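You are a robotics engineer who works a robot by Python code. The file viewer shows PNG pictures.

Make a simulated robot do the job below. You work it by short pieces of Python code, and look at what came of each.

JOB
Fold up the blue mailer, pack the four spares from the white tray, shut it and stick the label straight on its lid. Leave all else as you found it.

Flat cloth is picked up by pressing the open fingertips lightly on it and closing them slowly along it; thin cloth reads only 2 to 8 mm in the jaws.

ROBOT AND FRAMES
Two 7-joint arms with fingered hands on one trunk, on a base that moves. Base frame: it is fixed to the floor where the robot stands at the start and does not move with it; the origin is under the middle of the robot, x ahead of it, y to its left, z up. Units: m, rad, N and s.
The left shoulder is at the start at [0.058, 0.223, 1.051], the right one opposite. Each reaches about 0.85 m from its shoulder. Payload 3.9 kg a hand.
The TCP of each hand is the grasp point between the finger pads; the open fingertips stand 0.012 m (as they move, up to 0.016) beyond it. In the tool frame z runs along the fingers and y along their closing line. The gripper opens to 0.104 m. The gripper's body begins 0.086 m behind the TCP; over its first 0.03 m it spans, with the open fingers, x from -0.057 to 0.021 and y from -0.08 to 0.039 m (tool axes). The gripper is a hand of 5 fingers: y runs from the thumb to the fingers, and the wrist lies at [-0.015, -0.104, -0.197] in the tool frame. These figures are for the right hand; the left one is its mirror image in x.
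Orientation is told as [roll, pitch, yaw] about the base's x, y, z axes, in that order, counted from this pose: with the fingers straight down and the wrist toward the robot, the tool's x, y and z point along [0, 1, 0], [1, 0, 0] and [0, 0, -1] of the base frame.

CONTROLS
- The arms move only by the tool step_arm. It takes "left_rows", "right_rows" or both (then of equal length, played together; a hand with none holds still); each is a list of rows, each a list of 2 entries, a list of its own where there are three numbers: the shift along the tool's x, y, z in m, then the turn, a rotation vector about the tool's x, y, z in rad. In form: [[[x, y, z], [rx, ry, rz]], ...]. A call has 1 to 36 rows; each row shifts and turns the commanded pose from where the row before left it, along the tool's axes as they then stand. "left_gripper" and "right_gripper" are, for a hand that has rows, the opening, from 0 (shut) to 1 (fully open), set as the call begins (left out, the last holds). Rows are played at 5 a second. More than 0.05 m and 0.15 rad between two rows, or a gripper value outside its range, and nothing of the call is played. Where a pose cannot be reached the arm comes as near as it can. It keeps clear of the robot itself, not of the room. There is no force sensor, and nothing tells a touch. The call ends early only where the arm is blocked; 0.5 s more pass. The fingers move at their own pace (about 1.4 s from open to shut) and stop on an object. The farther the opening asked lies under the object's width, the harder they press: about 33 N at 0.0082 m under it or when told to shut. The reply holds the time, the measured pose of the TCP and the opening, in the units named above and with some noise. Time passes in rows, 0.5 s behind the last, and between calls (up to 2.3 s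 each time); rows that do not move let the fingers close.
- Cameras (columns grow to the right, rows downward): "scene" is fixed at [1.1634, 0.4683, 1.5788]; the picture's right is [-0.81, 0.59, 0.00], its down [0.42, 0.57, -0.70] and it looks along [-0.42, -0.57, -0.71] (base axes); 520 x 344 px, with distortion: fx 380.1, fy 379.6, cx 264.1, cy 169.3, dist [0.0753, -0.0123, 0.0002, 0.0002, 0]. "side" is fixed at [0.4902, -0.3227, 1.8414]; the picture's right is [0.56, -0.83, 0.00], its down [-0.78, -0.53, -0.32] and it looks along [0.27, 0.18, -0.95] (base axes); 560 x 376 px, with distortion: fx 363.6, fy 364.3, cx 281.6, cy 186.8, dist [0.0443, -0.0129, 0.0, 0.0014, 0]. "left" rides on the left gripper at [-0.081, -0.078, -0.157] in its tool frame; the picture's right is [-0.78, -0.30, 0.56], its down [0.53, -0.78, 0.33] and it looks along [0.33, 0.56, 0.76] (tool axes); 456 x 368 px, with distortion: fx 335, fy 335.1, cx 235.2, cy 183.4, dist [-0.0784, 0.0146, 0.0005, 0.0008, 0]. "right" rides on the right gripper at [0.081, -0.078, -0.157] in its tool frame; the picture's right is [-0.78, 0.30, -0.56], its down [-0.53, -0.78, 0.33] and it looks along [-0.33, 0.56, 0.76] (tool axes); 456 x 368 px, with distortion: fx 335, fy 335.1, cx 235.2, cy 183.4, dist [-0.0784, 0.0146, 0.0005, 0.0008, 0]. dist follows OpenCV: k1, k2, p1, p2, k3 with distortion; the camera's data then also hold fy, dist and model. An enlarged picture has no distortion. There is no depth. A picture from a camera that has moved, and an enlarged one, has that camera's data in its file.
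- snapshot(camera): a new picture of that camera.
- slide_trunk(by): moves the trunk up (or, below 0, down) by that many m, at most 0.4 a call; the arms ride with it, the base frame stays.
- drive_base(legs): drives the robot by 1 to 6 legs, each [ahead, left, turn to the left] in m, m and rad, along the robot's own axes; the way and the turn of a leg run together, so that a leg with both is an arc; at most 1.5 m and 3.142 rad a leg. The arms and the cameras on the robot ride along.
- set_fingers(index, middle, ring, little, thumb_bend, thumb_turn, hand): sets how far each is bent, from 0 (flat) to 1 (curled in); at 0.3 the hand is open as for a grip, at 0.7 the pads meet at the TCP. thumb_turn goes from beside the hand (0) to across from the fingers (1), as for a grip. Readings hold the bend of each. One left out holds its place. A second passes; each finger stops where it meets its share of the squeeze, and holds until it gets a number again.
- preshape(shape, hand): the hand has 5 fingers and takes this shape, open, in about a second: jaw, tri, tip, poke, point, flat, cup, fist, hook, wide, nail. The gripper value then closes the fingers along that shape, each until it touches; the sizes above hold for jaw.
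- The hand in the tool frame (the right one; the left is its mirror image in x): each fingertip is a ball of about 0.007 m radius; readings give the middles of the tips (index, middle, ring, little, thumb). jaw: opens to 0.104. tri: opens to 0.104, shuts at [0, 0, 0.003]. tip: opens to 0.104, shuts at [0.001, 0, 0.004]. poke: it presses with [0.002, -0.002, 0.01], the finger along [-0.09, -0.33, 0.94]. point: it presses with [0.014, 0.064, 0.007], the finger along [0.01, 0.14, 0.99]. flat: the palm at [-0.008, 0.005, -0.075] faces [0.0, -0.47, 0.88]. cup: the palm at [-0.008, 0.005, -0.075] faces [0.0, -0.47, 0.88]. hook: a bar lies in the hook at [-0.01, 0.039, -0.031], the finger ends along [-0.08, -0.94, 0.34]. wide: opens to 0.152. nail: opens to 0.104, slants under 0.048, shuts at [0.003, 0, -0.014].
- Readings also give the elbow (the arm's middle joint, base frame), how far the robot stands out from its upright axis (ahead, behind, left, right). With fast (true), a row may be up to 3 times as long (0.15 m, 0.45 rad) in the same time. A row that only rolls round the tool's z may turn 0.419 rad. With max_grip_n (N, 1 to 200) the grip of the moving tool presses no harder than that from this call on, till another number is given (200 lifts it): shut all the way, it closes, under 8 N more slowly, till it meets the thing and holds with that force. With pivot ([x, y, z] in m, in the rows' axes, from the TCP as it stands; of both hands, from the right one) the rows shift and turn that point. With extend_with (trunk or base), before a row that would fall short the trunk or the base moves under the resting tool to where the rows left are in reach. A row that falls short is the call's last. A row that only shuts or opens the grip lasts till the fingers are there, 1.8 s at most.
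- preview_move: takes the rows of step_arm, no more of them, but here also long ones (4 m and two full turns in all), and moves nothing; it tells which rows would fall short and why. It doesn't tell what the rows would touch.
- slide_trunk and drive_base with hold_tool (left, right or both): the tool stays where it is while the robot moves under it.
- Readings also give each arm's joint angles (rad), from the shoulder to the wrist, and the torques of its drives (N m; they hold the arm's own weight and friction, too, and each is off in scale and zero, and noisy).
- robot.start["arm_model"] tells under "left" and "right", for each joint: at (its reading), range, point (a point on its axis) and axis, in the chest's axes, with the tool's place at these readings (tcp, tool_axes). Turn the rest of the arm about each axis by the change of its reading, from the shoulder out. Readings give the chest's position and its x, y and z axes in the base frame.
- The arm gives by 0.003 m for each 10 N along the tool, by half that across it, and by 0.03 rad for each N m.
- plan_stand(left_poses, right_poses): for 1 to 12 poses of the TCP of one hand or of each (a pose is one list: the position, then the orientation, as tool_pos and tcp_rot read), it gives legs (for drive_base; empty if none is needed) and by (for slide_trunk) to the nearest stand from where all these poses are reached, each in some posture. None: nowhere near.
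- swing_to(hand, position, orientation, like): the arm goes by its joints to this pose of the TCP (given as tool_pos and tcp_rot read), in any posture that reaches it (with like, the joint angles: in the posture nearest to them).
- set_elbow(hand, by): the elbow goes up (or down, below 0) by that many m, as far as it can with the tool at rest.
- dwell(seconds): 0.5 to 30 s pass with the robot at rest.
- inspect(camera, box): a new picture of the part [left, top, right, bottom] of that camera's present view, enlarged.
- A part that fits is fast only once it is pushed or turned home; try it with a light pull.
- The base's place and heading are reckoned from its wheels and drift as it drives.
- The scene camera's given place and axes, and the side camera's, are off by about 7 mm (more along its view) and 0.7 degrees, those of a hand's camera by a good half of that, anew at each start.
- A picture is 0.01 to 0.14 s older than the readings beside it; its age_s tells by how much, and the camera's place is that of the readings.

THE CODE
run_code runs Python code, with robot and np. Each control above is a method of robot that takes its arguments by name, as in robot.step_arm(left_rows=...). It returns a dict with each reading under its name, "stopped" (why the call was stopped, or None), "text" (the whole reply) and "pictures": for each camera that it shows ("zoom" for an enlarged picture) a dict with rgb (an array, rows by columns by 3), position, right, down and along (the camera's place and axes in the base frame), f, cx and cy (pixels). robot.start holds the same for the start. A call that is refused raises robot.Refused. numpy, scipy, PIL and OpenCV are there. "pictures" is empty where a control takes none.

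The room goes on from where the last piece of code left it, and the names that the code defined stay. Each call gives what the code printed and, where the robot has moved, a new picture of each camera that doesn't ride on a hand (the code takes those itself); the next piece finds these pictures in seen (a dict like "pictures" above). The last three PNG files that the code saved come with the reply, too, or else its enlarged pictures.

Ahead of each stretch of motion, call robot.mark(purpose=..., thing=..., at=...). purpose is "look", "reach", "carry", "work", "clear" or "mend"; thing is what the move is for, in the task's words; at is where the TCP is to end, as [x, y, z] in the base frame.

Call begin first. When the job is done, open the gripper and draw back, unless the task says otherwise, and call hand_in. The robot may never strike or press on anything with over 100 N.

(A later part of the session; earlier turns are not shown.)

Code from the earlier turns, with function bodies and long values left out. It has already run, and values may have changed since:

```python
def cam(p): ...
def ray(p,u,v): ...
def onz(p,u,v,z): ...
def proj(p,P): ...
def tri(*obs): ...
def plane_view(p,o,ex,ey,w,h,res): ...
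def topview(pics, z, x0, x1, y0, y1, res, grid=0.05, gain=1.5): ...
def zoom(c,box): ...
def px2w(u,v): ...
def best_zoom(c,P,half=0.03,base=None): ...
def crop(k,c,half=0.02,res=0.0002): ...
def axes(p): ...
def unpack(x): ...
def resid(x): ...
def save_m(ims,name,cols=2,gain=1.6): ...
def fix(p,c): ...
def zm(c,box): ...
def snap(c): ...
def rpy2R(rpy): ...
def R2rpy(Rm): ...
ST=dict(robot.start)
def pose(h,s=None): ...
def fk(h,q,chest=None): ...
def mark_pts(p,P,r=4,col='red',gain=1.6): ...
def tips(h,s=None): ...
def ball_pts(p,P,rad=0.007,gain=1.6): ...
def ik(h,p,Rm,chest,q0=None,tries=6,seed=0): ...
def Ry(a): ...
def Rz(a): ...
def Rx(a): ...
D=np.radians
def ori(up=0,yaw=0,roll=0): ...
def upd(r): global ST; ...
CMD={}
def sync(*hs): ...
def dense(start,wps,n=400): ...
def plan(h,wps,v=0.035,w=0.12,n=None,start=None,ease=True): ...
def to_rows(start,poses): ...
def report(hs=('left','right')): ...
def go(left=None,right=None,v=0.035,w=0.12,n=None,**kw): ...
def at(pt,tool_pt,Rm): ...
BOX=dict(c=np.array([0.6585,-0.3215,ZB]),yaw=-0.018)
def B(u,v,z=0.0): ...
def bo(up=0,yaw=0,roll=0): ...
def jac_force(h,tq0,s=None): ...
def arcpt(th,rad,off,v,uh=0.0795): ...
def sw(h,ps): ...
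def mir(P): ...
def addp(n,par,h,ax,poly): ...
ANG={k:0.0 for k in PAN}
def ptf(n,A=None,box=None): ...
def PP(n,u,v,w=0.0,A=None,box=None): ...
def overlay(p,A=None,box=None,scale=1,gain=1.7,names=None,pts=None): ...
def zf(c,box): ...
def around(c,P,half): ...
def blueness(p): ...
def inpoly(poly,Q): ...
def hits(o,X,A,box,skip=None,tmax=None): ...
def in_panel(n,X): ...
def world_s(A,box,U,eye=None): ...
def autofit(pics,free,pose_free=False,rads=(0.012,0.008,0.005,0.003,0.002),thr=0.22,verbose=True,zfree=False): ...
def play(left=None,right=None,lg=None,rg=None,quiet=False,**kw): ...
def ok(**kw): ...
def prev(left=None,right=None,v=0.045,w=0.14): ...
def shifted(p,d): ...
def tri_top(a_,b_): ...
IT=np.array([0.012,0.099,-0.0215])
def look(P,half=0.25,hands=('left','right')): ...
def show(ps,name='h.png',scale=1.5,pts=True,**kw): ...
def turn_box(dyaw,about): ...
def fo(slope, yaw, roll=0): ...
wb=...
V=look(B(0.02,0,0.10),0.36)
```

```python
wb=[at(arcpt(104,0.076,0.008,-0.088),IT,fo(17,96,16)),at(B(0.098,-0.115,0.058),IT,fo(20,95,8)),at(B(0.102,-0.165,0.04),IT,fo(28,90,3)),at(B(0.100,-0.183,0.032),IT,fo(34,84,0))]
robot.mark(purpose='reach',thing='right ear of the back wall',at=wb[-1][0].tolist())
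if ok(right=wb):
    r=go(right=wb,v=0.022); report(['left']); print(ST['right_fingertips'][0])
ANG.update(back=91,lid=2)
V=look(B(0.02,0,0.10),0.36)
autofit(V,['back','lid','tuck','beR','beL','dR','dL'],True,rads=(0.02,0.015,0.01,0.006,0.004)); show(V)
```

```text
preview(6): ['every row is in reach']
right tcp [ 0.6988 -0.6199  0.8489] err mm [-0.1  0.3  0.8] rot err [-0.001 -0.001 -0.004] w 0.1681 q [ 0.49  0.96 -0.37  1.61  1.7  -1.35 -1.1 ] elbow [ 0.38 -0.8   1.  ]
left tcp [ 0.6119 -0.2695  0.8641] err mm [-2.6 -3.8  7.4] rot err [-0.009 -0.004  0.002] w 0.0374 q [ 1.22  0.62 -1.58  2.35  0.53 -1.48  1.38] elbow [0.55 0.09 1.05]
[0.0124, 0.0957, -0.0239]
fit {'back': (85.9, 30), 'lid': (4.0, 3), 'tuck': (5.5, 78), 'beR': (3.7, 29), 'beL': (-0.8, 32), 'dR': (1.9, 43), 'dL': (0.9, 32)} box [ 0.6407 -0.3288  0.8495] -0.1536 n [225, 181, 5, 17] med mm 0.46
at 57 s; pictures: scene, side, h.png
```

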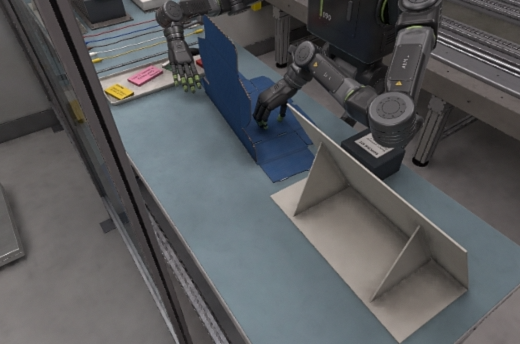

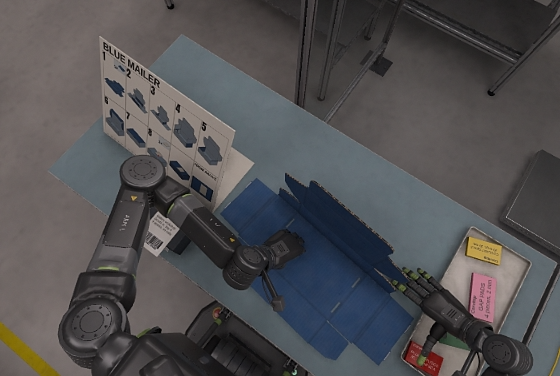

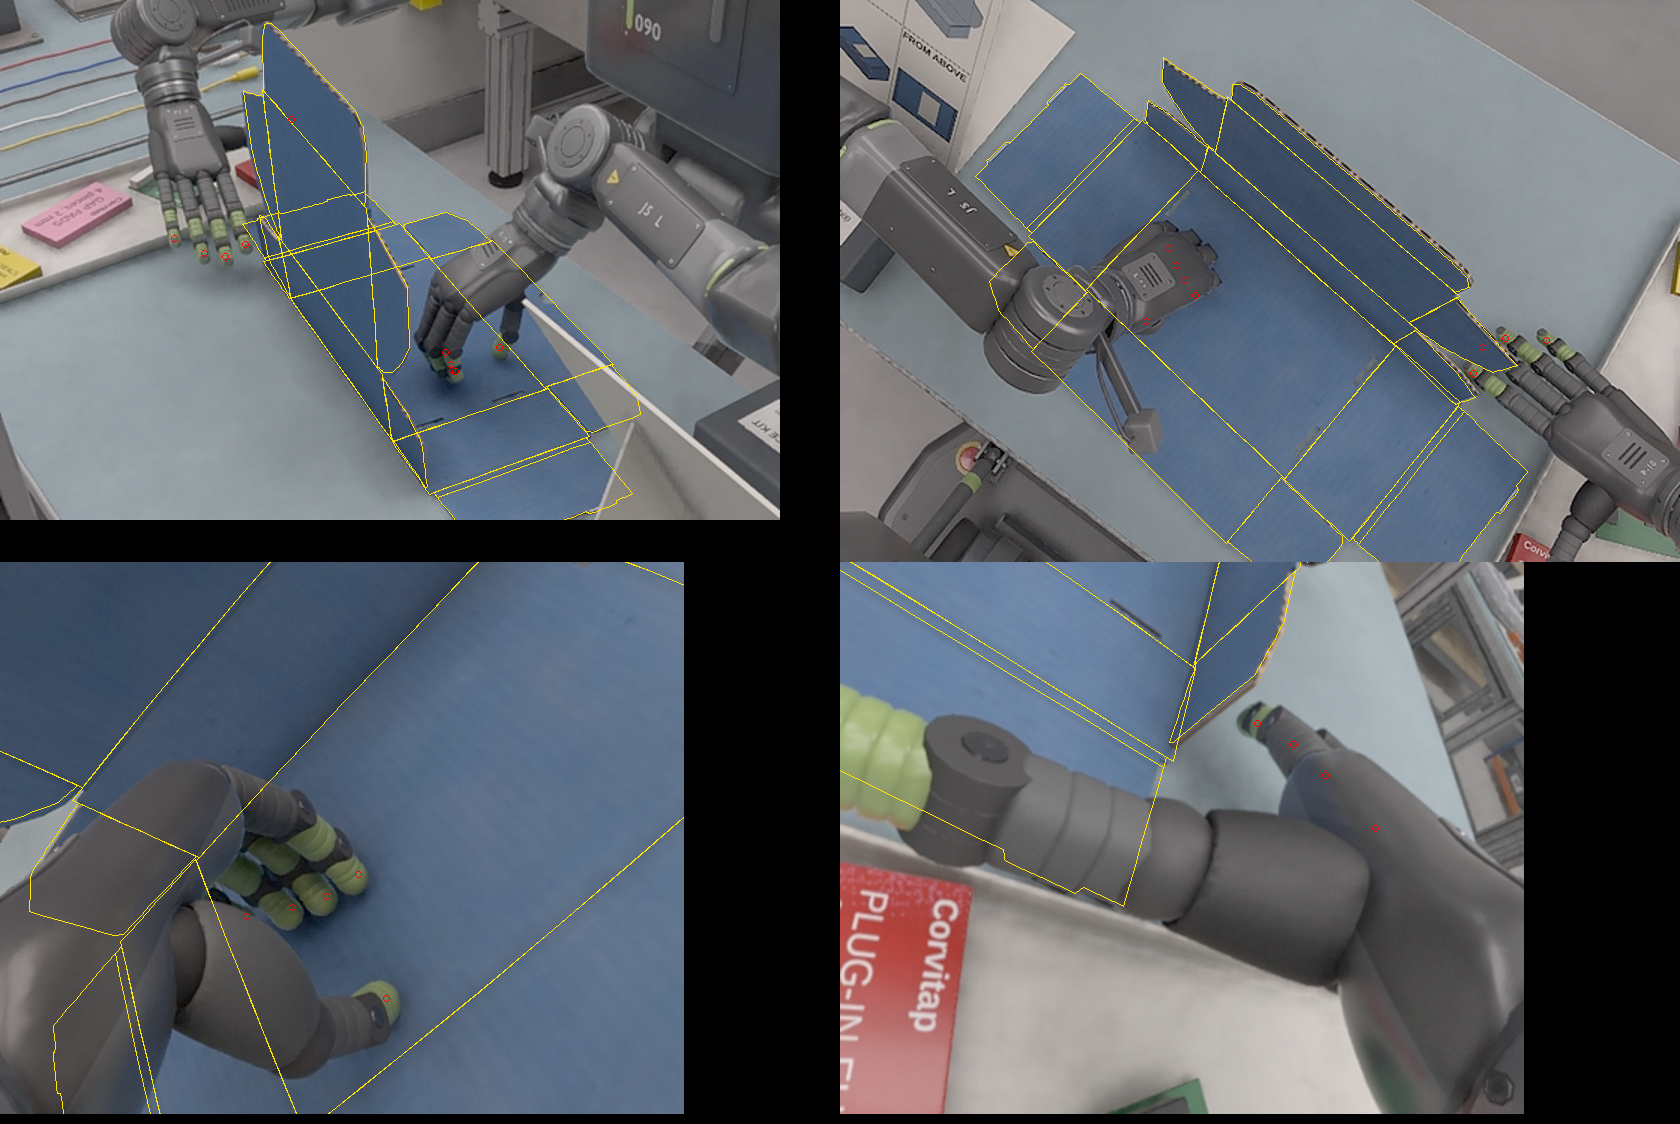

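```python
def earpt(n,beta,rad,hh,off=0.009):
    # ball centre behind ear n (feL, feR, beL, beR) at fold angle beta; hh along the wall from the floor
    A=dict(ANG); A[n]=beta; s=1 if n[2]=='L' else -1; f=1 if n[0]=='b' else -1
    return PP(n,f*(0.079+hh),s*(0.1207+rad),-off,A)
robot.mark(purpose='work',thing='turn in the right back ear',at=earpt('beR',120,0.058,0.032).tolist())
r=upd(robot.set_fingers(hand='right',middle=0.22,ring=0.22,little=0.2)); print(r['right_fingertips'])
wb=[at(earpt('beR',be,0.059,0.033),IT,fo(34,yw)) for be,yw in((5,82),(30,78),(55,74),(80,70),(100,67),(122,64))]
if ok(right=wb):
    r=go(right=wb,v=0.016); report(['left']); print(ST['right_fingertips'])
ANG.update(beR=118)
V=look(B(0.03,-0.08,0.05),0.2)
autofit(V,['back','lid','beR'],False,rads=(0.015,0.01,0.006,0.004)); show(V)
```

```text
[[0.0124, 0.0957, -0.0239], [-0.0116, 0.0724, 0.0], [-0.0286, 0.0714, -0.0041], [-0.0491, 0.0616, -0.0227], [0.107, -0.0463, -0.0903]]
preview(6): ['every row is in reach']
right tcp [ 0.6087 -0.5112  0.8561] err mm [1.2 3.  3.2] rot err [ 0.003  0.001 -0.009] w 0.1678 q [ 0.13  1.08 -0.33  2.27  1.22 -0.97 -0.24] elbow [ 0.32 -0.82  1.  ]
left tcp [ 0.6111 -0.2689  0.8654] err mm [-3.4 -3.2  8.7] rot err [-0.005  0.004  0.001] w 0.0361 q [ 1.22  0.62 -1.58  2.34  0.54 -1.48  1.38] elbow [0.55 0.08 1.06]
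[[0.0137, 0.0966, -0.0249], [-0.0109, 0.0735, 0.0017], [-0.0286, 0.0714, -0.0041], [-0.0491, 0.0616, -0.0227], [0.107, -0.0463, -0.0903]]
fit {'back': (78.5, 33), 'lid': (5.4, 1), 'beR': (123.2, 33)} box [ 0.6407 -0.3288  0.8495] -0.1536 n [137, 79, 10, 23] med mm 0.78
at 62 s; pictures: scene, side, h.png
```

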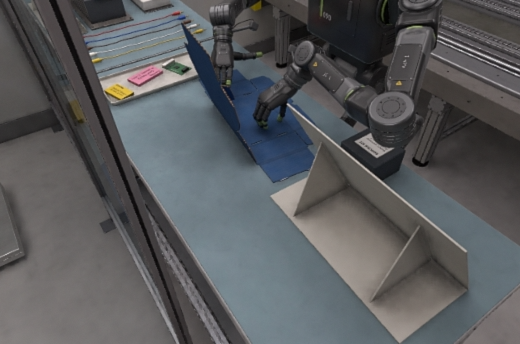

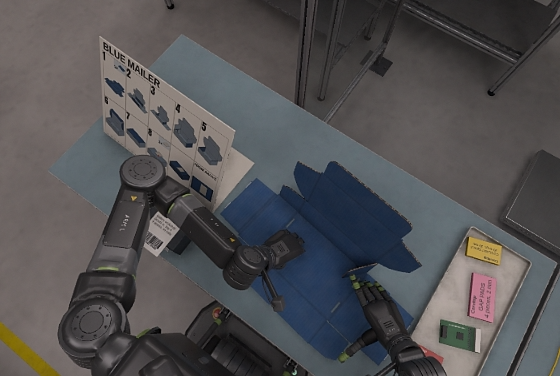

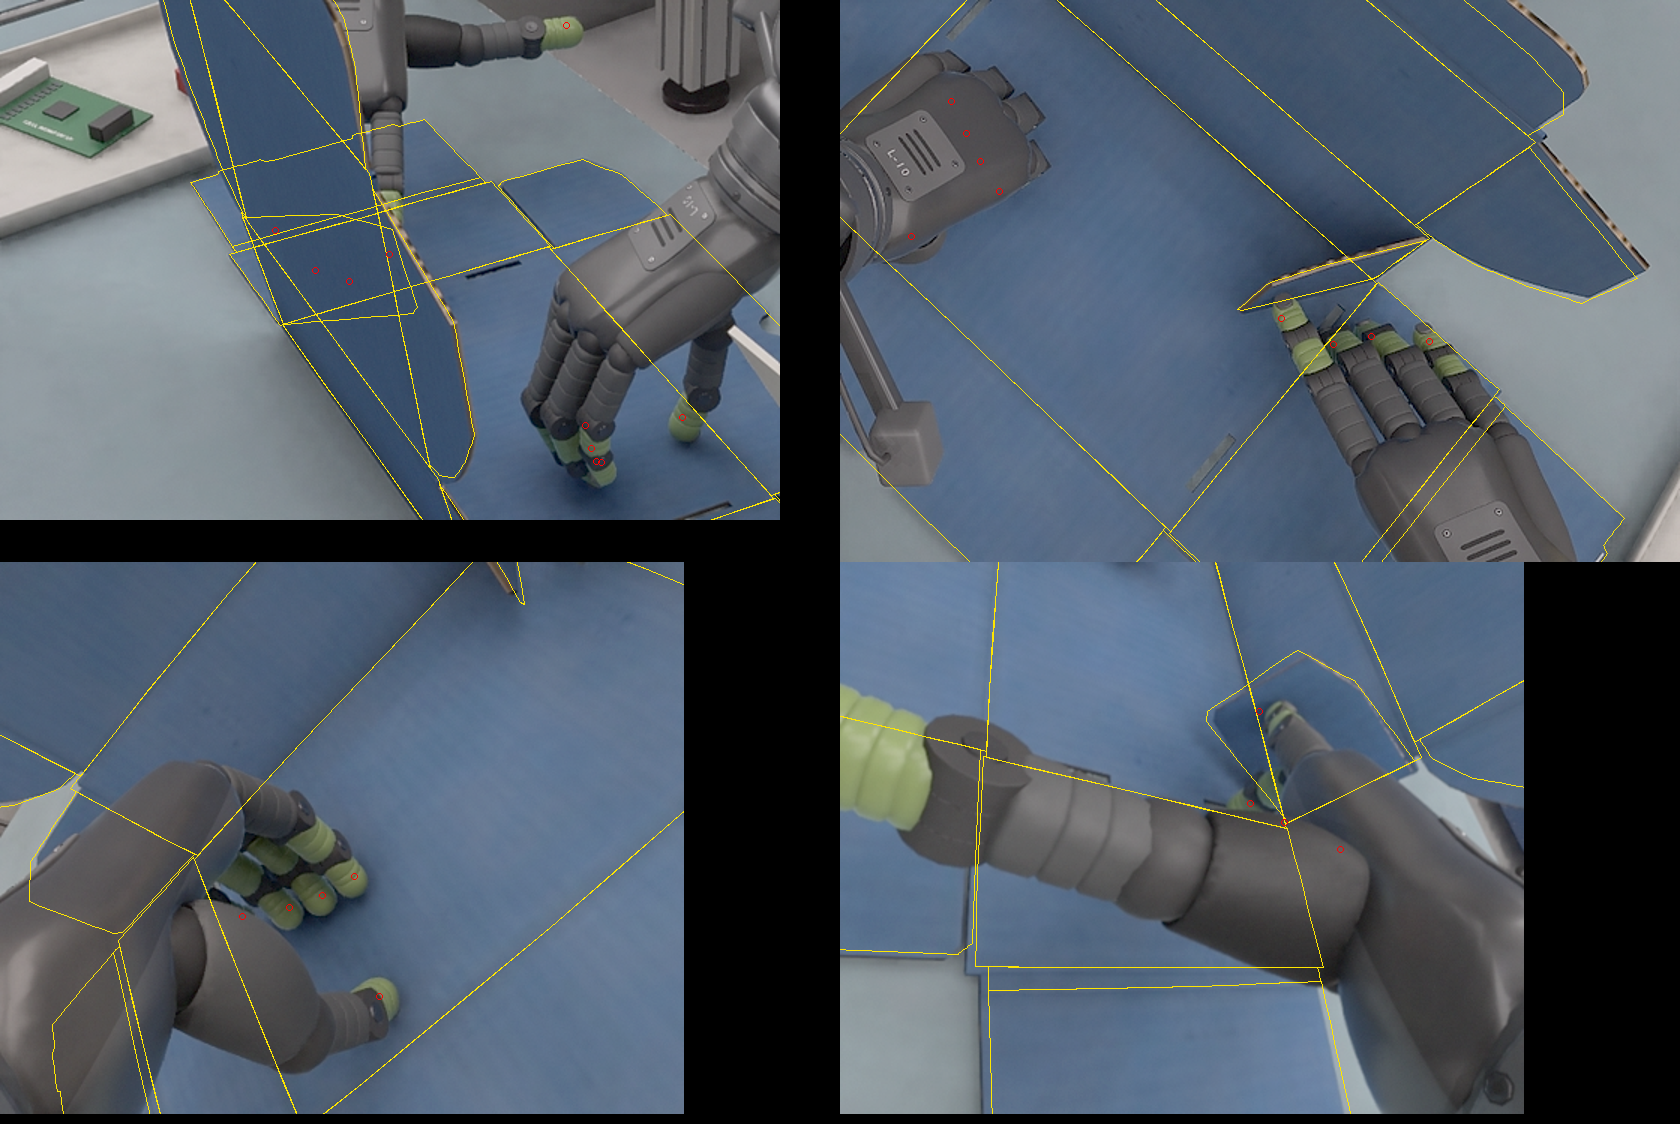

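```python
ANG.update(back=86,lid=4,beR=85)
wb=[at(B(0.03,-0.14,0.045),IT,fo(34,66)),at(B(0.04,-0.21,0.09),IT,fo(30,62))]
robot.mark(purpose='clear',thing='right back ear',at=wb[-1][0].tolist())
pl_,Rl_=CMD['left']
if ok(right=wb):
    r=go(left=[(pl_+[0,0,0.004],Rl_)],right=wb,v=0.025)
V=look(B(0.0,-0.04,0.06),0.33)
autofit(V,['back','lid','beR'],True,rads=(0.015,0.01,0.006,0.004))
robot.mark(purpose='carry',thing='blue mailer to the bench edge',at=[0.45,-0.265,0.862])
r=upd(robot.drive_base(legs=[[-0.31,0,0]],hold_tool='left')); print(r['text'])
sync('right'); report()
V=look(B(0.0,-0.04,0.06),0.33); show(V)
```

```text
preview(5): ['every row is in reach']
left tcp [ 0.6113 -0.2688  0.8655] err mm [-3.2 -3.1  4.8] rot err [-0.008 -0.001  0.002] w 0.0369 q [ 1.22  0.62 -1.58  2.35  0.53 -1.48  1.38] elbow [0.55 0.09 1.05]
right tcp [ 0.6009 -0.6228  0.9028] err mm [-1.   1.3  3.3] rot err [ 0.002 -0.001 -0.004] w 0.1684 q [-0.51  1.22  0.46  2.16  1.74 -0.93 -0.68] elbow [ 0.24 -0.84  1.06]
fit {'back': (76.0, 41), 'lid': (29.9, 0), 'beR': (73.1, 34)} box [ 0.6408 -0.3289  0.8495] -0.1532 n [140, 113, 8, 52] med mm 0.6
time: 71.0
left_tool_pos: [0.616, -0.2666, 0.8643]
left_tcp_rot: [-0.003, -0.002, -0.364]
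left_width: 0.0366
left_shape: jaw
left_bend: [0.57, 0.56, 0.56, 0.56, 0.57, 1.0]
left_fingertips: [[-0.006, 0.0245, 0.0026], [0.0115, 0.0247, 0.0043], [0.0266, 0.0264, 0.0003], [0.0423, 0.028, -0.0118], [-0.0003, -0.0258, 0.0024]]
left_joint angles: [1.377, 0.274, -1.452, 1.052, 1.035, -0.92, 0.536]
left_joint torques: [16.98, -0.34, 5.86, 0.3, -0.07, 0.23, -0.3]
left_elbow: [0.295, -0.0153, 1.0888]
right_tool_pos: [0.294, -0.619, 0.9015]
right_tcp_rot: [0.0, -0.193, 0.924]
right_width: 0.1684
right_shape: fingers
right_bend: [0.0, 0.22, 0.22, 0.21, 0.0, 0.02]
right_fingertips: [[0.011, 0.0962, -0.0247], [-0.0109, 0.0735, 0.0017], [-0.0286, 0.0714, -0.0041], [-0.0491, 0.0616, -0.0227], [0.107, -0.0463, -0.0903]]
right_joint angles: [-0.511, 1.222, 0.457, 2.161, 1.742, -0.927, -0.681]
right_joint torques: [6.21, 7.68, 5.5, 3.63, 0.49, 0.54, 0.06]
right_elbow: [-0.0642, -0.8345, 1.0681]
trunk travel left (down, up): [-0.279, 0.112]
robot x, y, heading: [-0.0436, -0.3026, -0.013]
stands out: [0.724, 0.379, 0.363, 0.609]
chest position: [-0.0599, -0.3056, 1.1649]
chest axes: [[0.9988, -0.0119, -0.0474], [0.012, 0.9999, 0.0017], [0.0473, -0.0022, 0.9989]]
left tcp [ 0.616  -0.2666  0.8643] err mm [ 1.5 -0.9  3.6] rot err [-0.004 -0.001  0.003] w 0.0366 q [ 1.38  0.27 -1.45  1.05  1.03 -0.92  0.54] elbow [ 0.3  -0.02  1.09]
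right tcp [ 0.294  -0.619   0.9015] err mm [0. 0. 0.] rot err [0. 0. 0.] w 0.1684 q [-0.51  1.22  0.46  2.16  1.74 -0.93 -0.68] elbow [-0.06 -0.83  1.07]
at 71 s; pictures: scene, side, h.png
```

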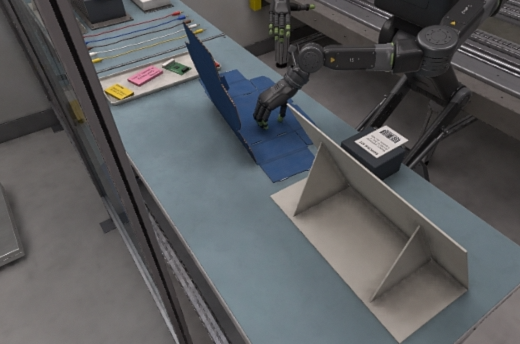

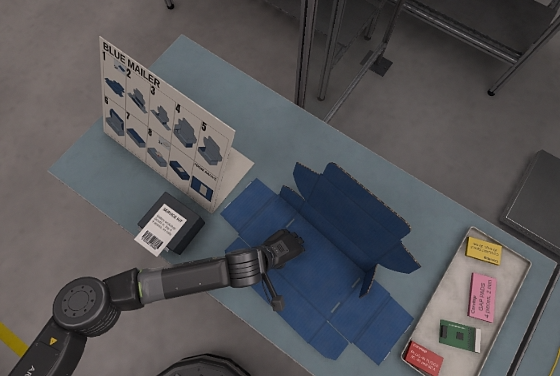

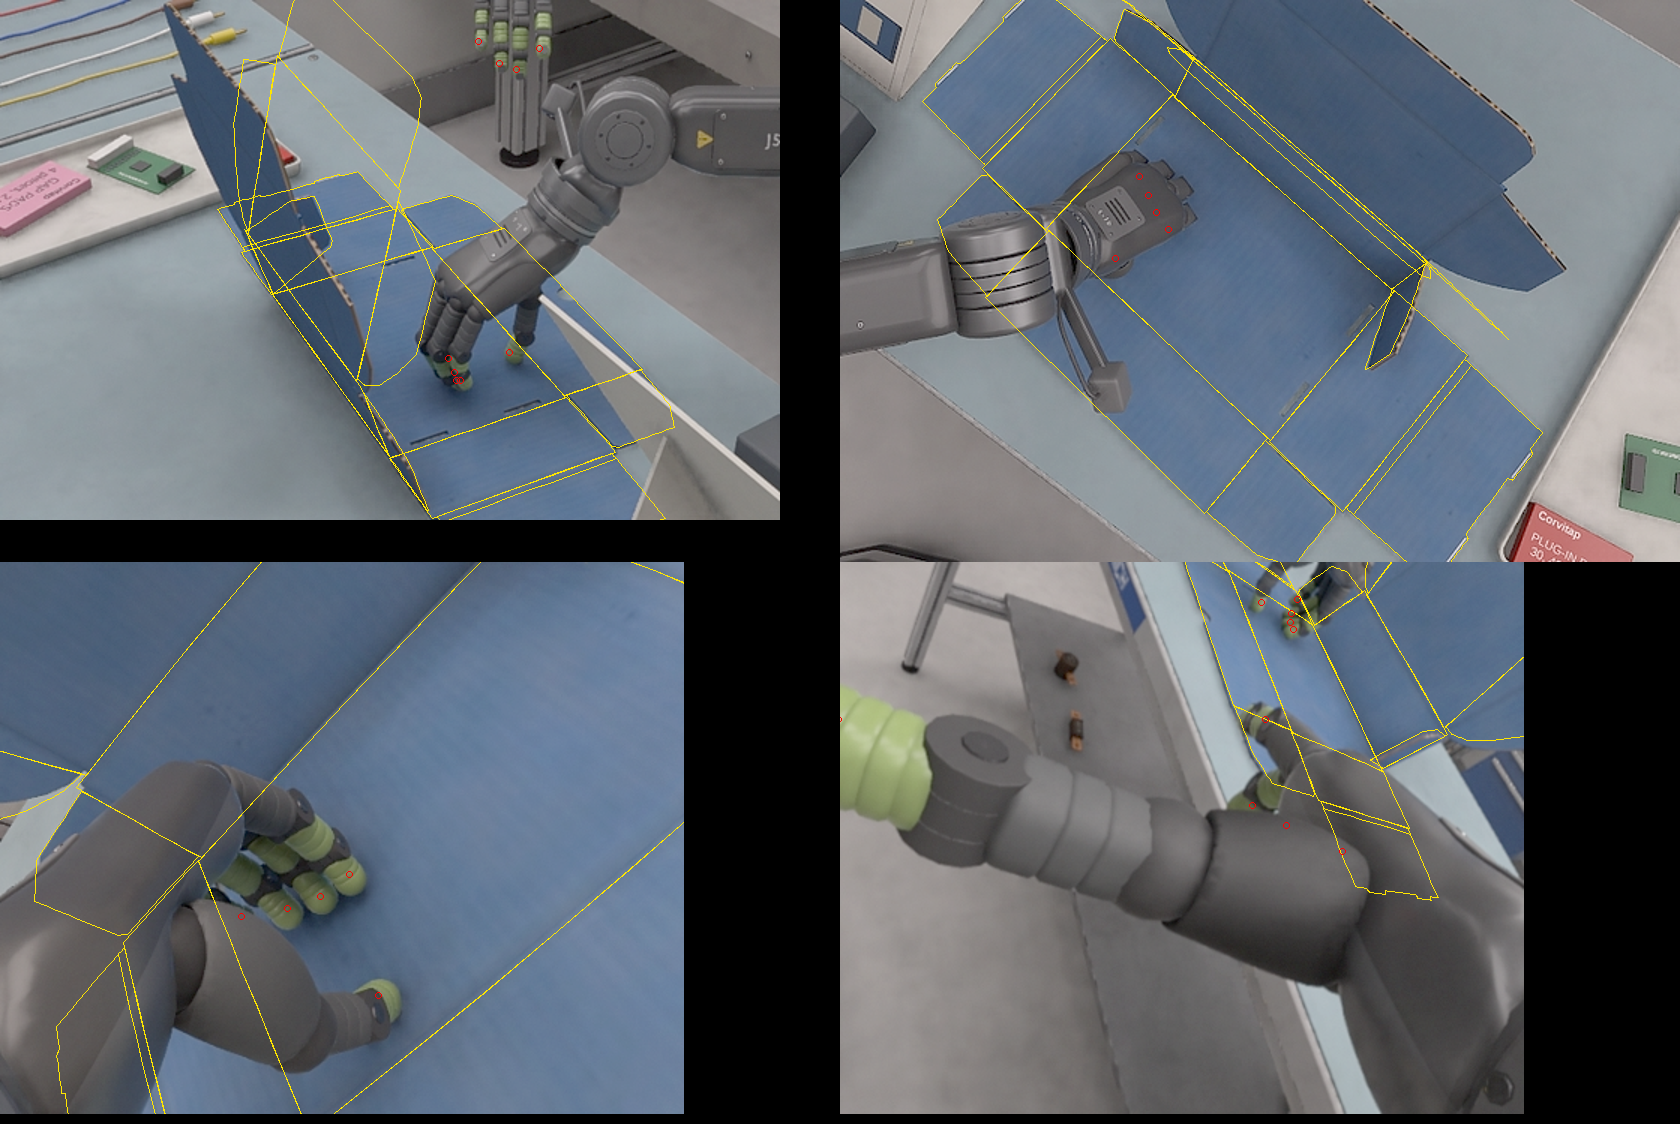

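```python
ANG.update(back=76,lid=3,tuck=3,beR=73,dL=0,dR=0,beL=0)
V=look(B(0.02,-0.02,0.10),0.36)
autofit(V[:2],['back','lid','tuck','beR','beL','dL','dR'],True,rads=(0.015,0.01,0.006,0.004,0.003))
c0=BOX['c'].copy(); y0=BOX['yaw']
V2=[snap('left'),snap('right')]
show(V)
print(ST['time'])
```

```text
fit {'back': (67.2, 0), 'lid': (14.8, 41), 'tuck': (-0.2, 76), 'beR': (72.9, 15), 'beL': (9.6, 18), 'dL': (3.8, 36), 'dR': (6.2, 22)} box [ 0.6409 -0.3288  0.8495] -0.1532 n [220, 180] med mm 0.39
71.0
at 71 s; pictures: h.png
```

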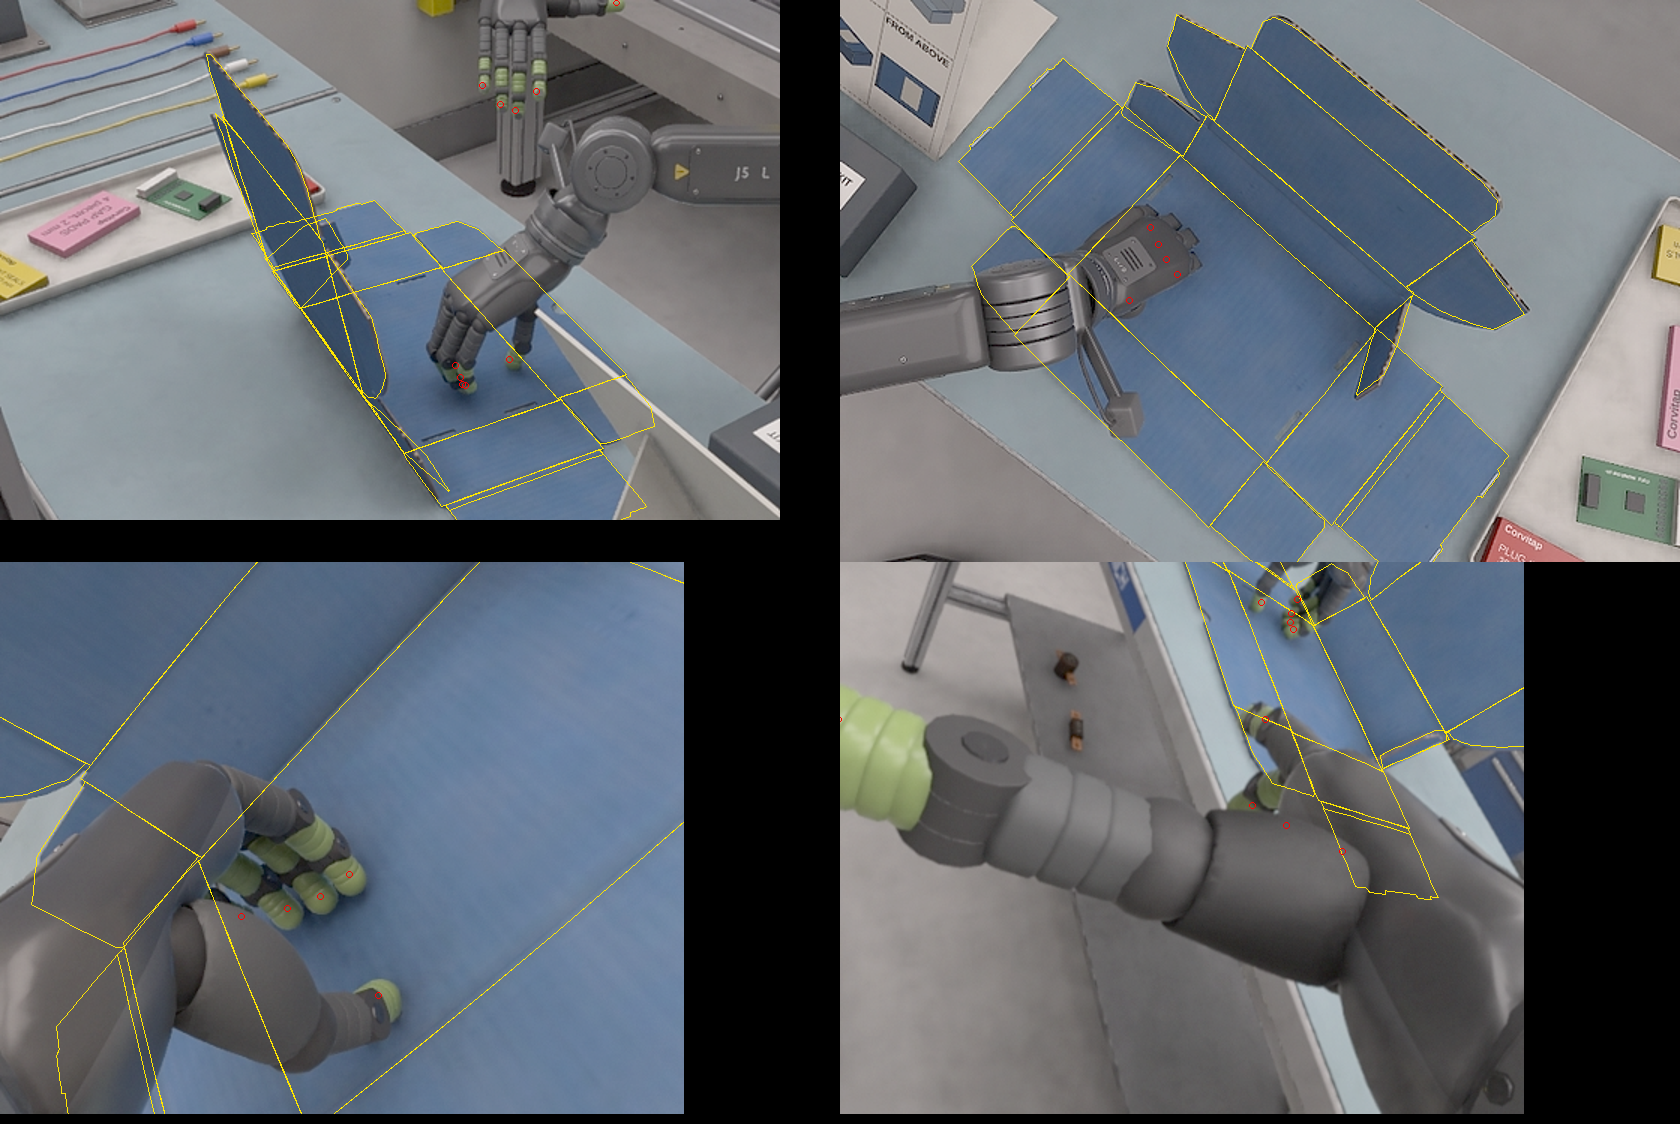

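```python
ANG.update(back=76,lid=3,tuck=3,beR=73,dL=0,dR=0,beL=0)
V=[around('scene',B(0.10,0.05,0.10),0.2),around('side',B(0.10,0.12,0.08),0.14),around('side',B(0.10,-0.12,0.08),0.14),snap('right')]
autofit(V[1:],['back','lid','tuck','beR'],False,rads=(0.01,0.006,0.004,0.003))
show(V)
```

```text
fit {'back': (75.8, 10), 'lid': (3.3, 0), 'tuck': (0.6, 23), 'beR': (72.4, 29)} box [ 0.6409 -0.3288  0.8495] -0.1532 n [65, 56, 57] med mm 0.54
at 71 s; pictures: h.png
```

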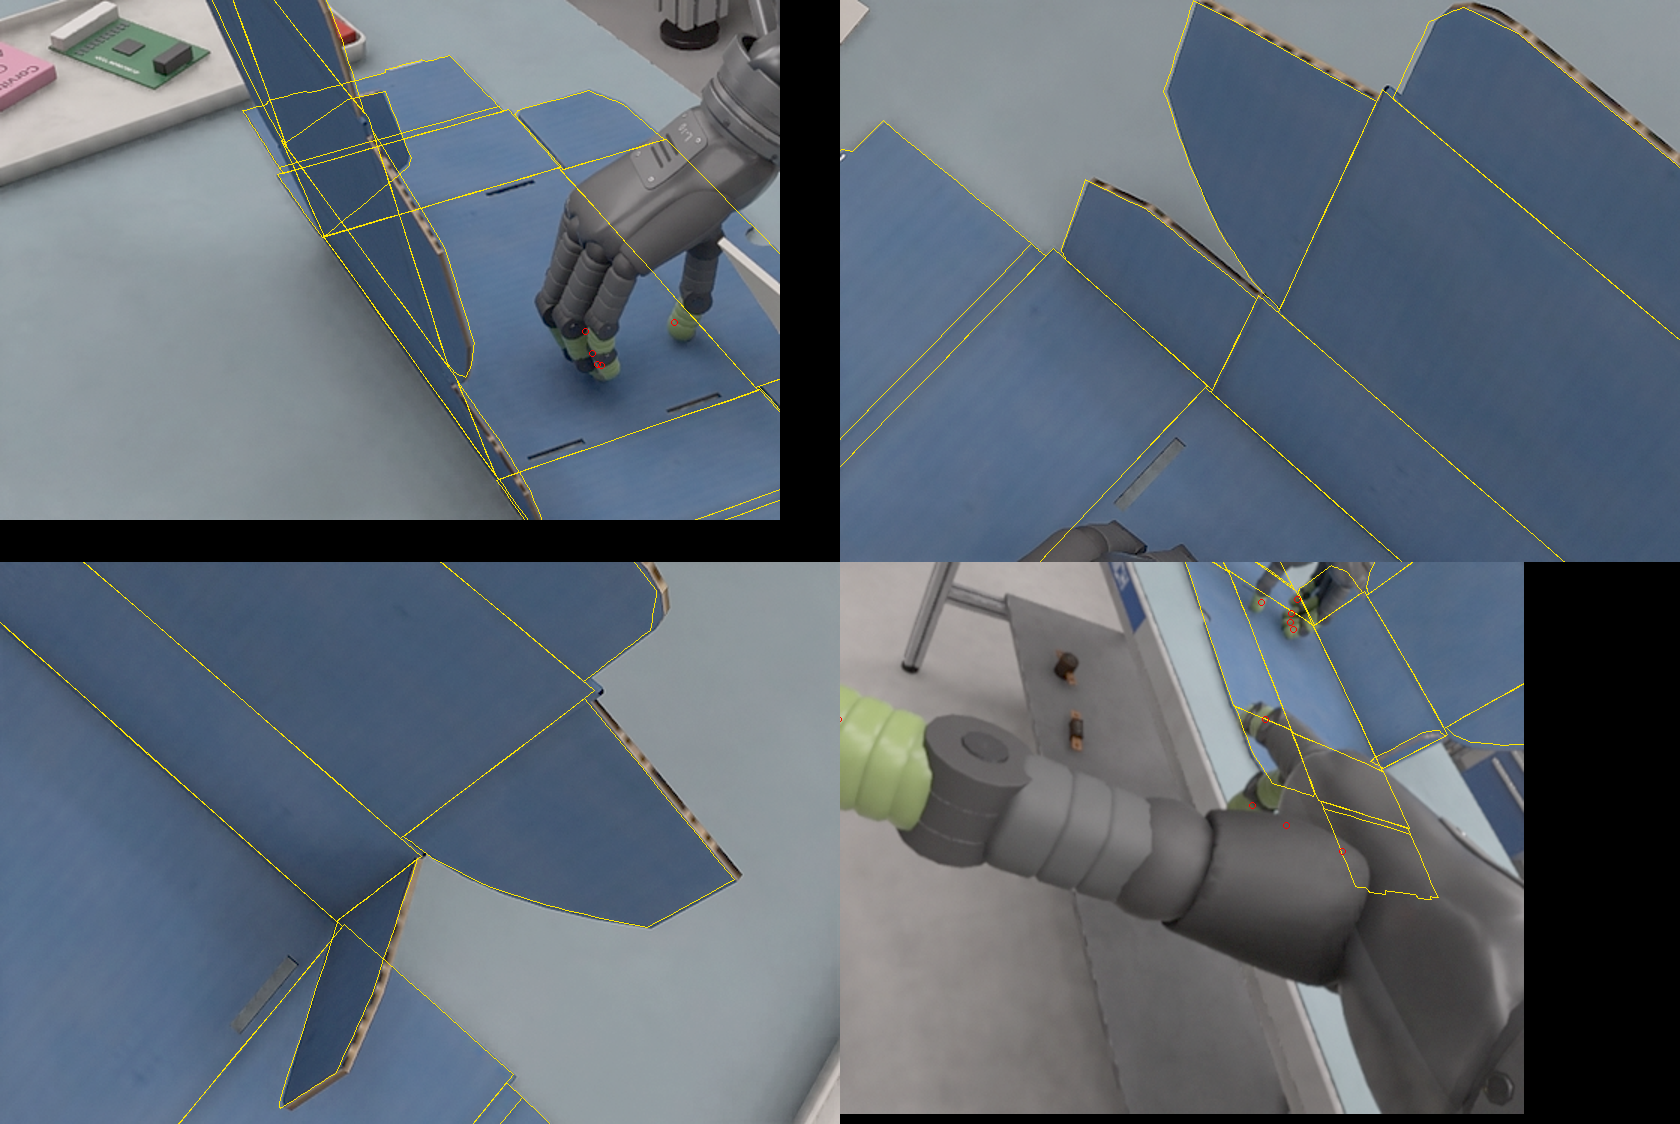

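```python
def moved(ps,c_new,yaw_new,frac=1.0,fy=None):
    fy=frac if fy is None else fy
    c1=BOX['c']+(np.array(c_new)-BOX['c'])*frac; Rr=Rz((yaw_new-BOX['yaw'])*fy)
    return (c1+Rr@(ps[0]-BOX['c']),Rr@ps[1])
cn=np.array([0.477,-0.326,BOX['c'][2]])
wl=[moved(CMD['left'],cn,-0.018,f_) for f_ in(0.33,0.66,1.0)]
robot.mark(purpose='carry',thing='blue mailer to the bench edge',at=wl[-1][0].tolist())
if ok(left=wl):
    r=go(left=wl,v=0.016)
BOX['c']=cn.copy(); BOX['yaw']=-0.018
V=look(B(0.0,0,0.08),0.36)
autofit(V[:2],[],True,rads=(0.025,0.015,0.01,0.006,0.004)); autofit(V[1:],['back','lid','beR'],False,rads=(0.01,0.006,0.004)); show(V)
```

```text
preview(6): ['every row is in reach']
left tcp [ 0.444  -0.2671  0.8655] err mm [ 1.6 -0.1  4.8] rot err [-0.001 -0.002  0.006] w 0.0379 q [ 1.3   0.53 -1.51  1.88  0.68 -1.3   1.22] elbow [0.26 0.07 1.07]
fit {} box [ 0.4578 -0.3264  0.8495] -0.0346 n [8, 12] med mm 0.62
fit {'back': (91.4, 0), 'lid': (-23.9, 0), 'beR': (72.4, 0)} box [ 0.4578 -0.3264  0.8495] -0.0346 n [9, 1, 0] med mm 0.47
at 75 s; pictures: scene, side, h.png
```

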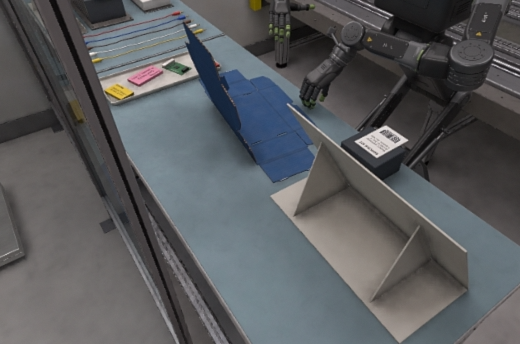

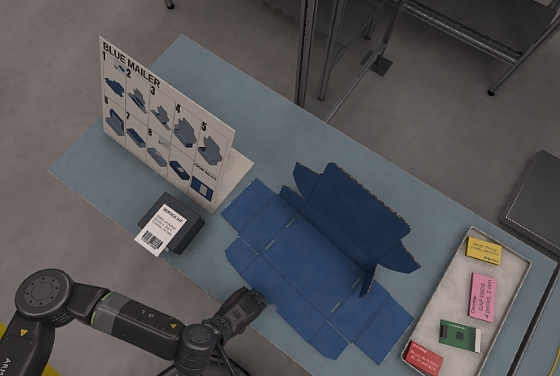

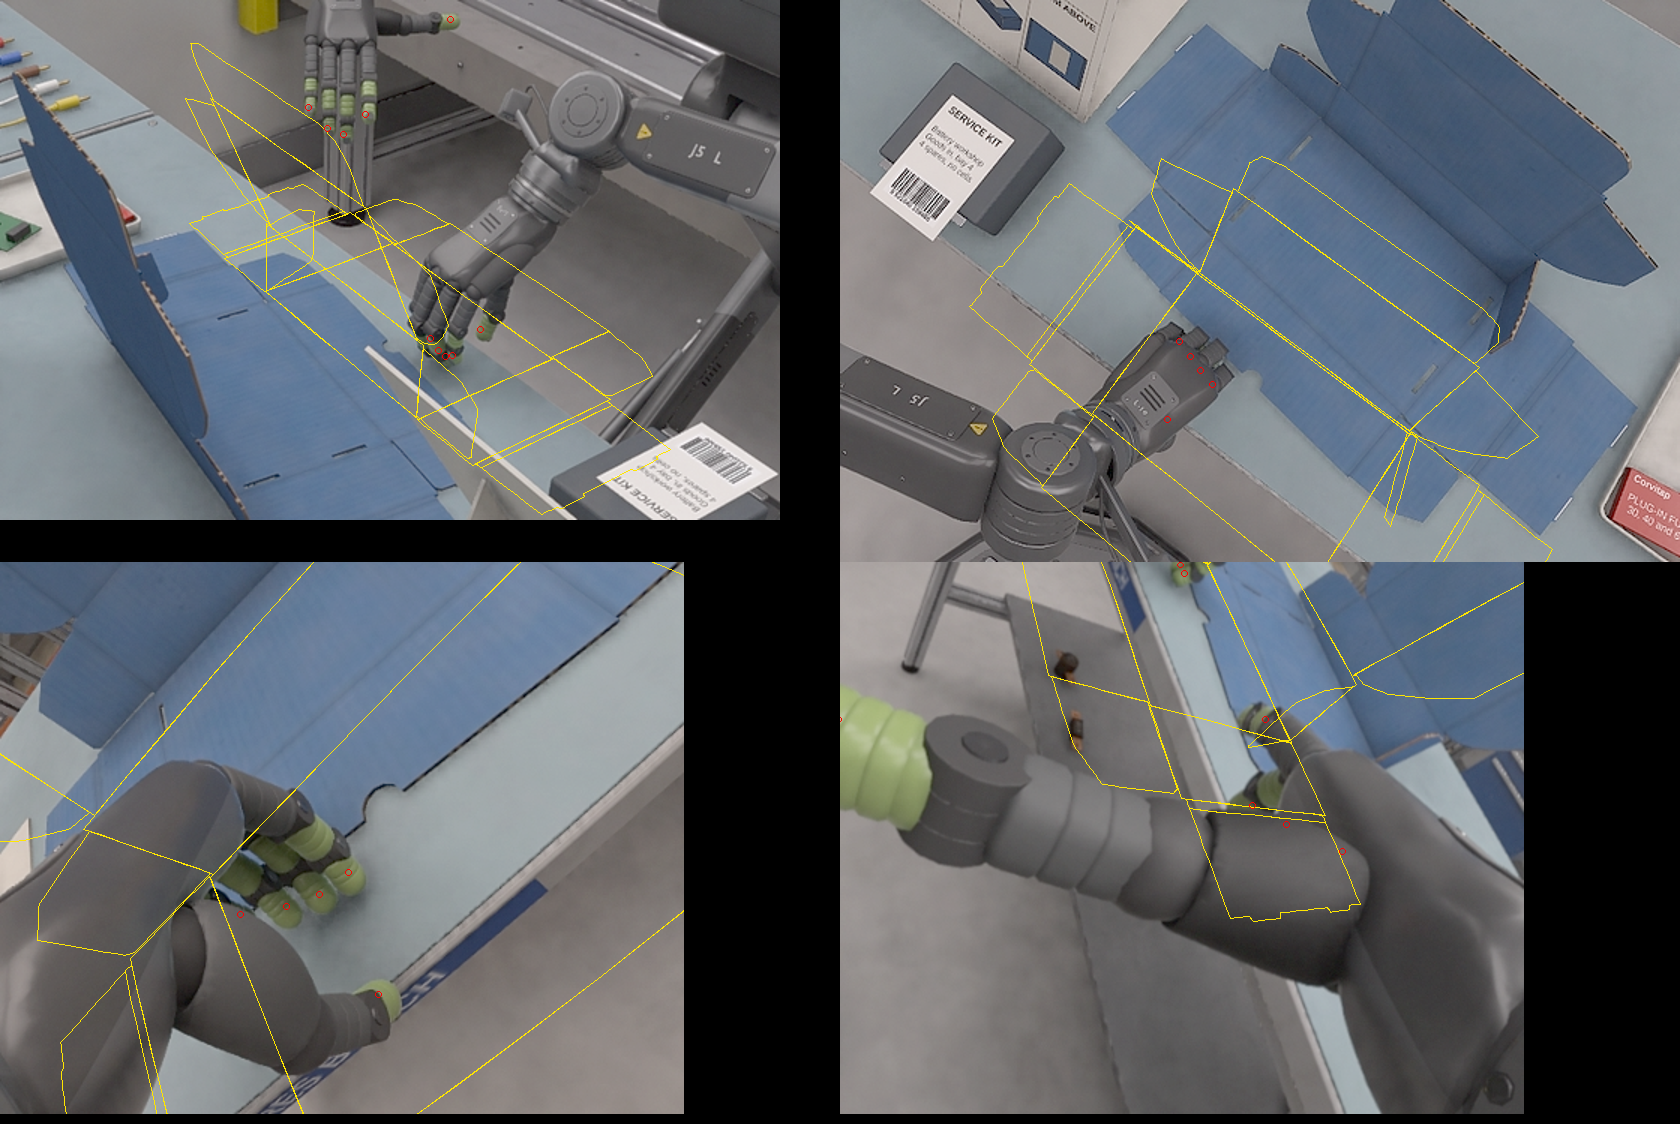

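```python
BOX['c']=c0.copy(); BOX['yaw']=y0; ANG.update(back=76,lid=3,tuck=1,beR=72.5)
V=look(B(0.0,0,0.08),0.36)
autofit(V[:2],[],True,rads=(0.008,0.005,0.003))
sync()
pl_,Rl_=CMD['left']; Rn=bo(0,-20)
wl=[(pl_+[0.02,0,0.025],Rl_),(B(-0.03,0.02,0.04),Rn),(B(-0.012,0.015,0.018),Rn)]
robot.mark(purpose='mend',thing='floor panel of the blue mailer',at=B(-0.012,0.015,0.008).tolist())
if ok(left=wl):
    r=go(left=wl,v=0.03,lg=1.0); print(tips('left').round(4),ST['left_joint torques'])
    r=go(left=[(B(-0.012,0.015,0.0075),Rn)],v=0.005); print(tips('left').round(4),ST['left_joint torques'])
V=look(B(0.0,0,0.08),0.3); show(V)
```

```text
fit {} box [ 0.641  -0.3287  0.8495] -0.1533 n [213, 226] med mm 0.61
preview(7): ['every row is in reach']
left tcp [ 0.6312 -0.3128  0.866 ] err mm [-0.2 -0.8 -1.5] rot err [-0.002  0.008 -0.003] w 0.0954 q [ 1.37  0.1  -1.39  0.79  1.15 -0.88  0.24] elbow [ 0.3  -0.07  1.09]
[[ 0.679  -0.3457  0.8626]
 [ 0.6886 -0.3322  0.8622]
 [ 0.6962 -0.3176  0.8641]
 [ 0.7023 -0.3019  0.8849]
 [ 0.5789 -0.284   0.8641]] [19.24, -0.24, 6.19, 1.48, -0.32, 0.8, -0.21]
left tcp [ 0.6313 -0.3143  0.8624] err mm [-0.1 -2.3  5.4] rot err [-0.007 -0.018 -0.007] w 0.0948 q [ 1.36  0.11 -1.39  0.8   1.13 -0.85  0.25] elbow [ 0.3  -0.07  1.09]
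[[ 0.6791 -0.3474  0.8604]
 [ 0.6883 -0.3336  0.8606]
 [ 0.6963 -0.3193  0.8622]
 [ 0.7019 -0.3036  0.8831]
 [ 0.5792 -0.2853  0.859 ]] [13.83, 0.27, 3.54, 0.46, -0.21, -0.33, -0.21]
at 79 s; pictures: scene, side, h.png
```

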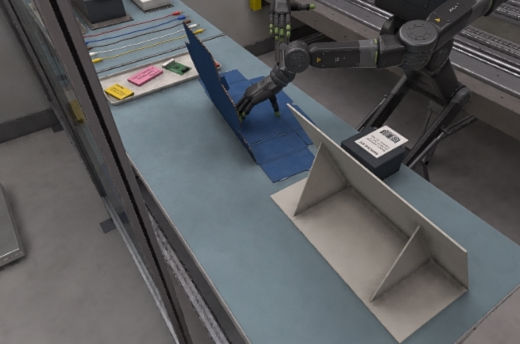

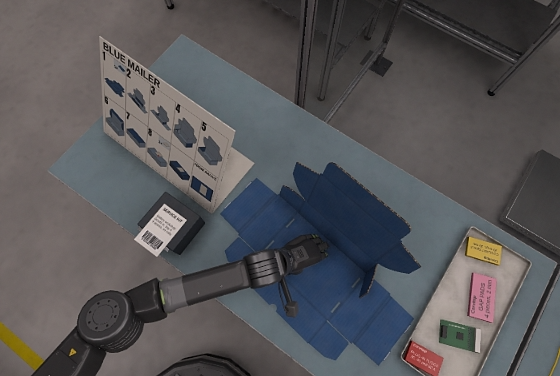

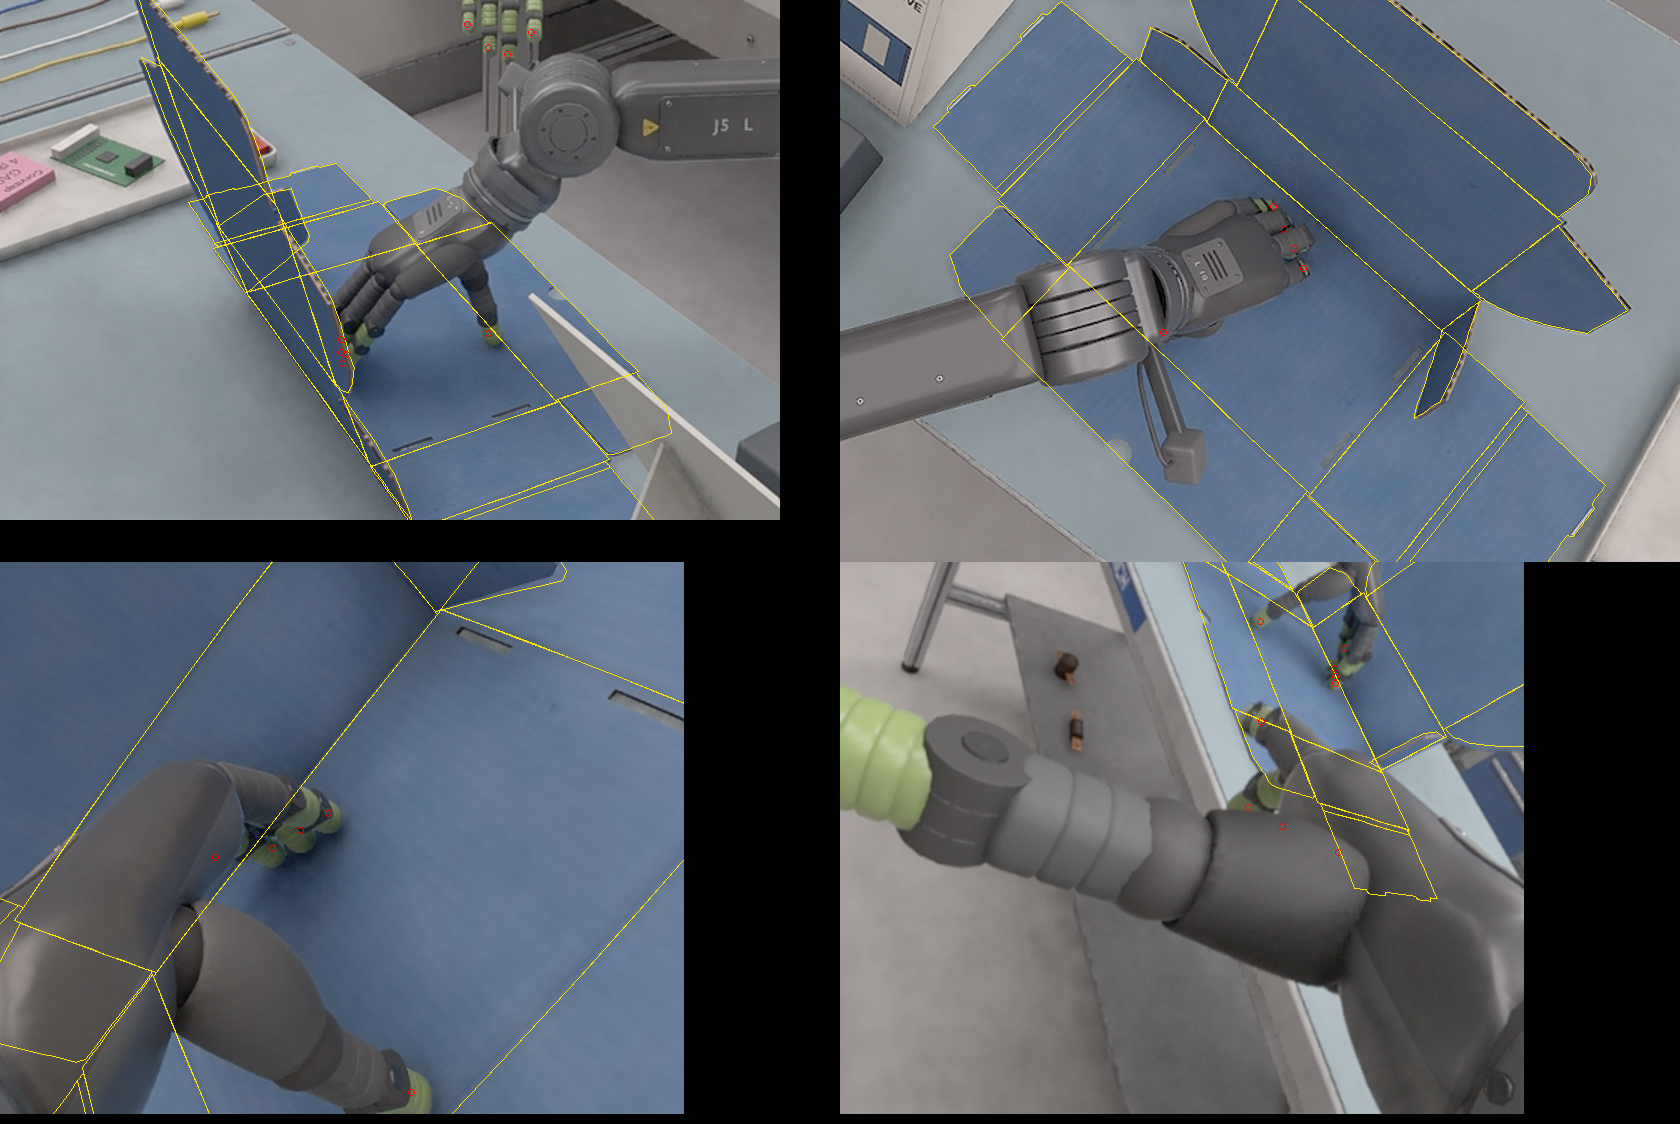

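```python
wl=[moved(CMD['left'],cn,-0.018,f_,fy) for f_,fy in((0.3,0.4),(0.66,0.8),(1.0,1.0))]
robot.mark(purpose='carry',thing='blue mailer to the bench edge',at=wl[-1][0].tolist())
r=go(left=wl[:1],v=0.016); print(ST['left_joint torques'])
cs=BOX['c'].copy(); ys=BOX['yaw']
BOX['c']=cs+(cn-cs)*0.3; BOX['yaw']=ys+(-0.018-ys)*0.4
V=look(B(0.0,0,0.08),0.36)
autofit(V[:2],[],True,rads=(0.02,0.015,0.01,0.006,0.004)); show(V); print('wanted',cs+(cn-cs)*0.3,ys+(-0.018-ys)*0.4)
```

```text
left tcp [ 0.584  -0.3147  0.8619] err mm [ 2.7 -2.9  4.9] rot err [-0.003 -0.016 -0.005] w 0.0924 q [ 1.36  0.25 -1.47  1.17  0.97 -0.94  0.6 ] elbow [ 0.3  -0.02  1.08]
[11.71, -0.3, 4.2, 0.6, 0.62, -0.85, -0.25]
fit {} box [ 0.5897 -0.3202  0.8495] -0.2393 n [39, 14] med mm 0.9
wanted [ 0.59179754 -0.32786925  0.8495    ] -0.09917561838475587
at 81 s; pictures: scene, side, h.png
```

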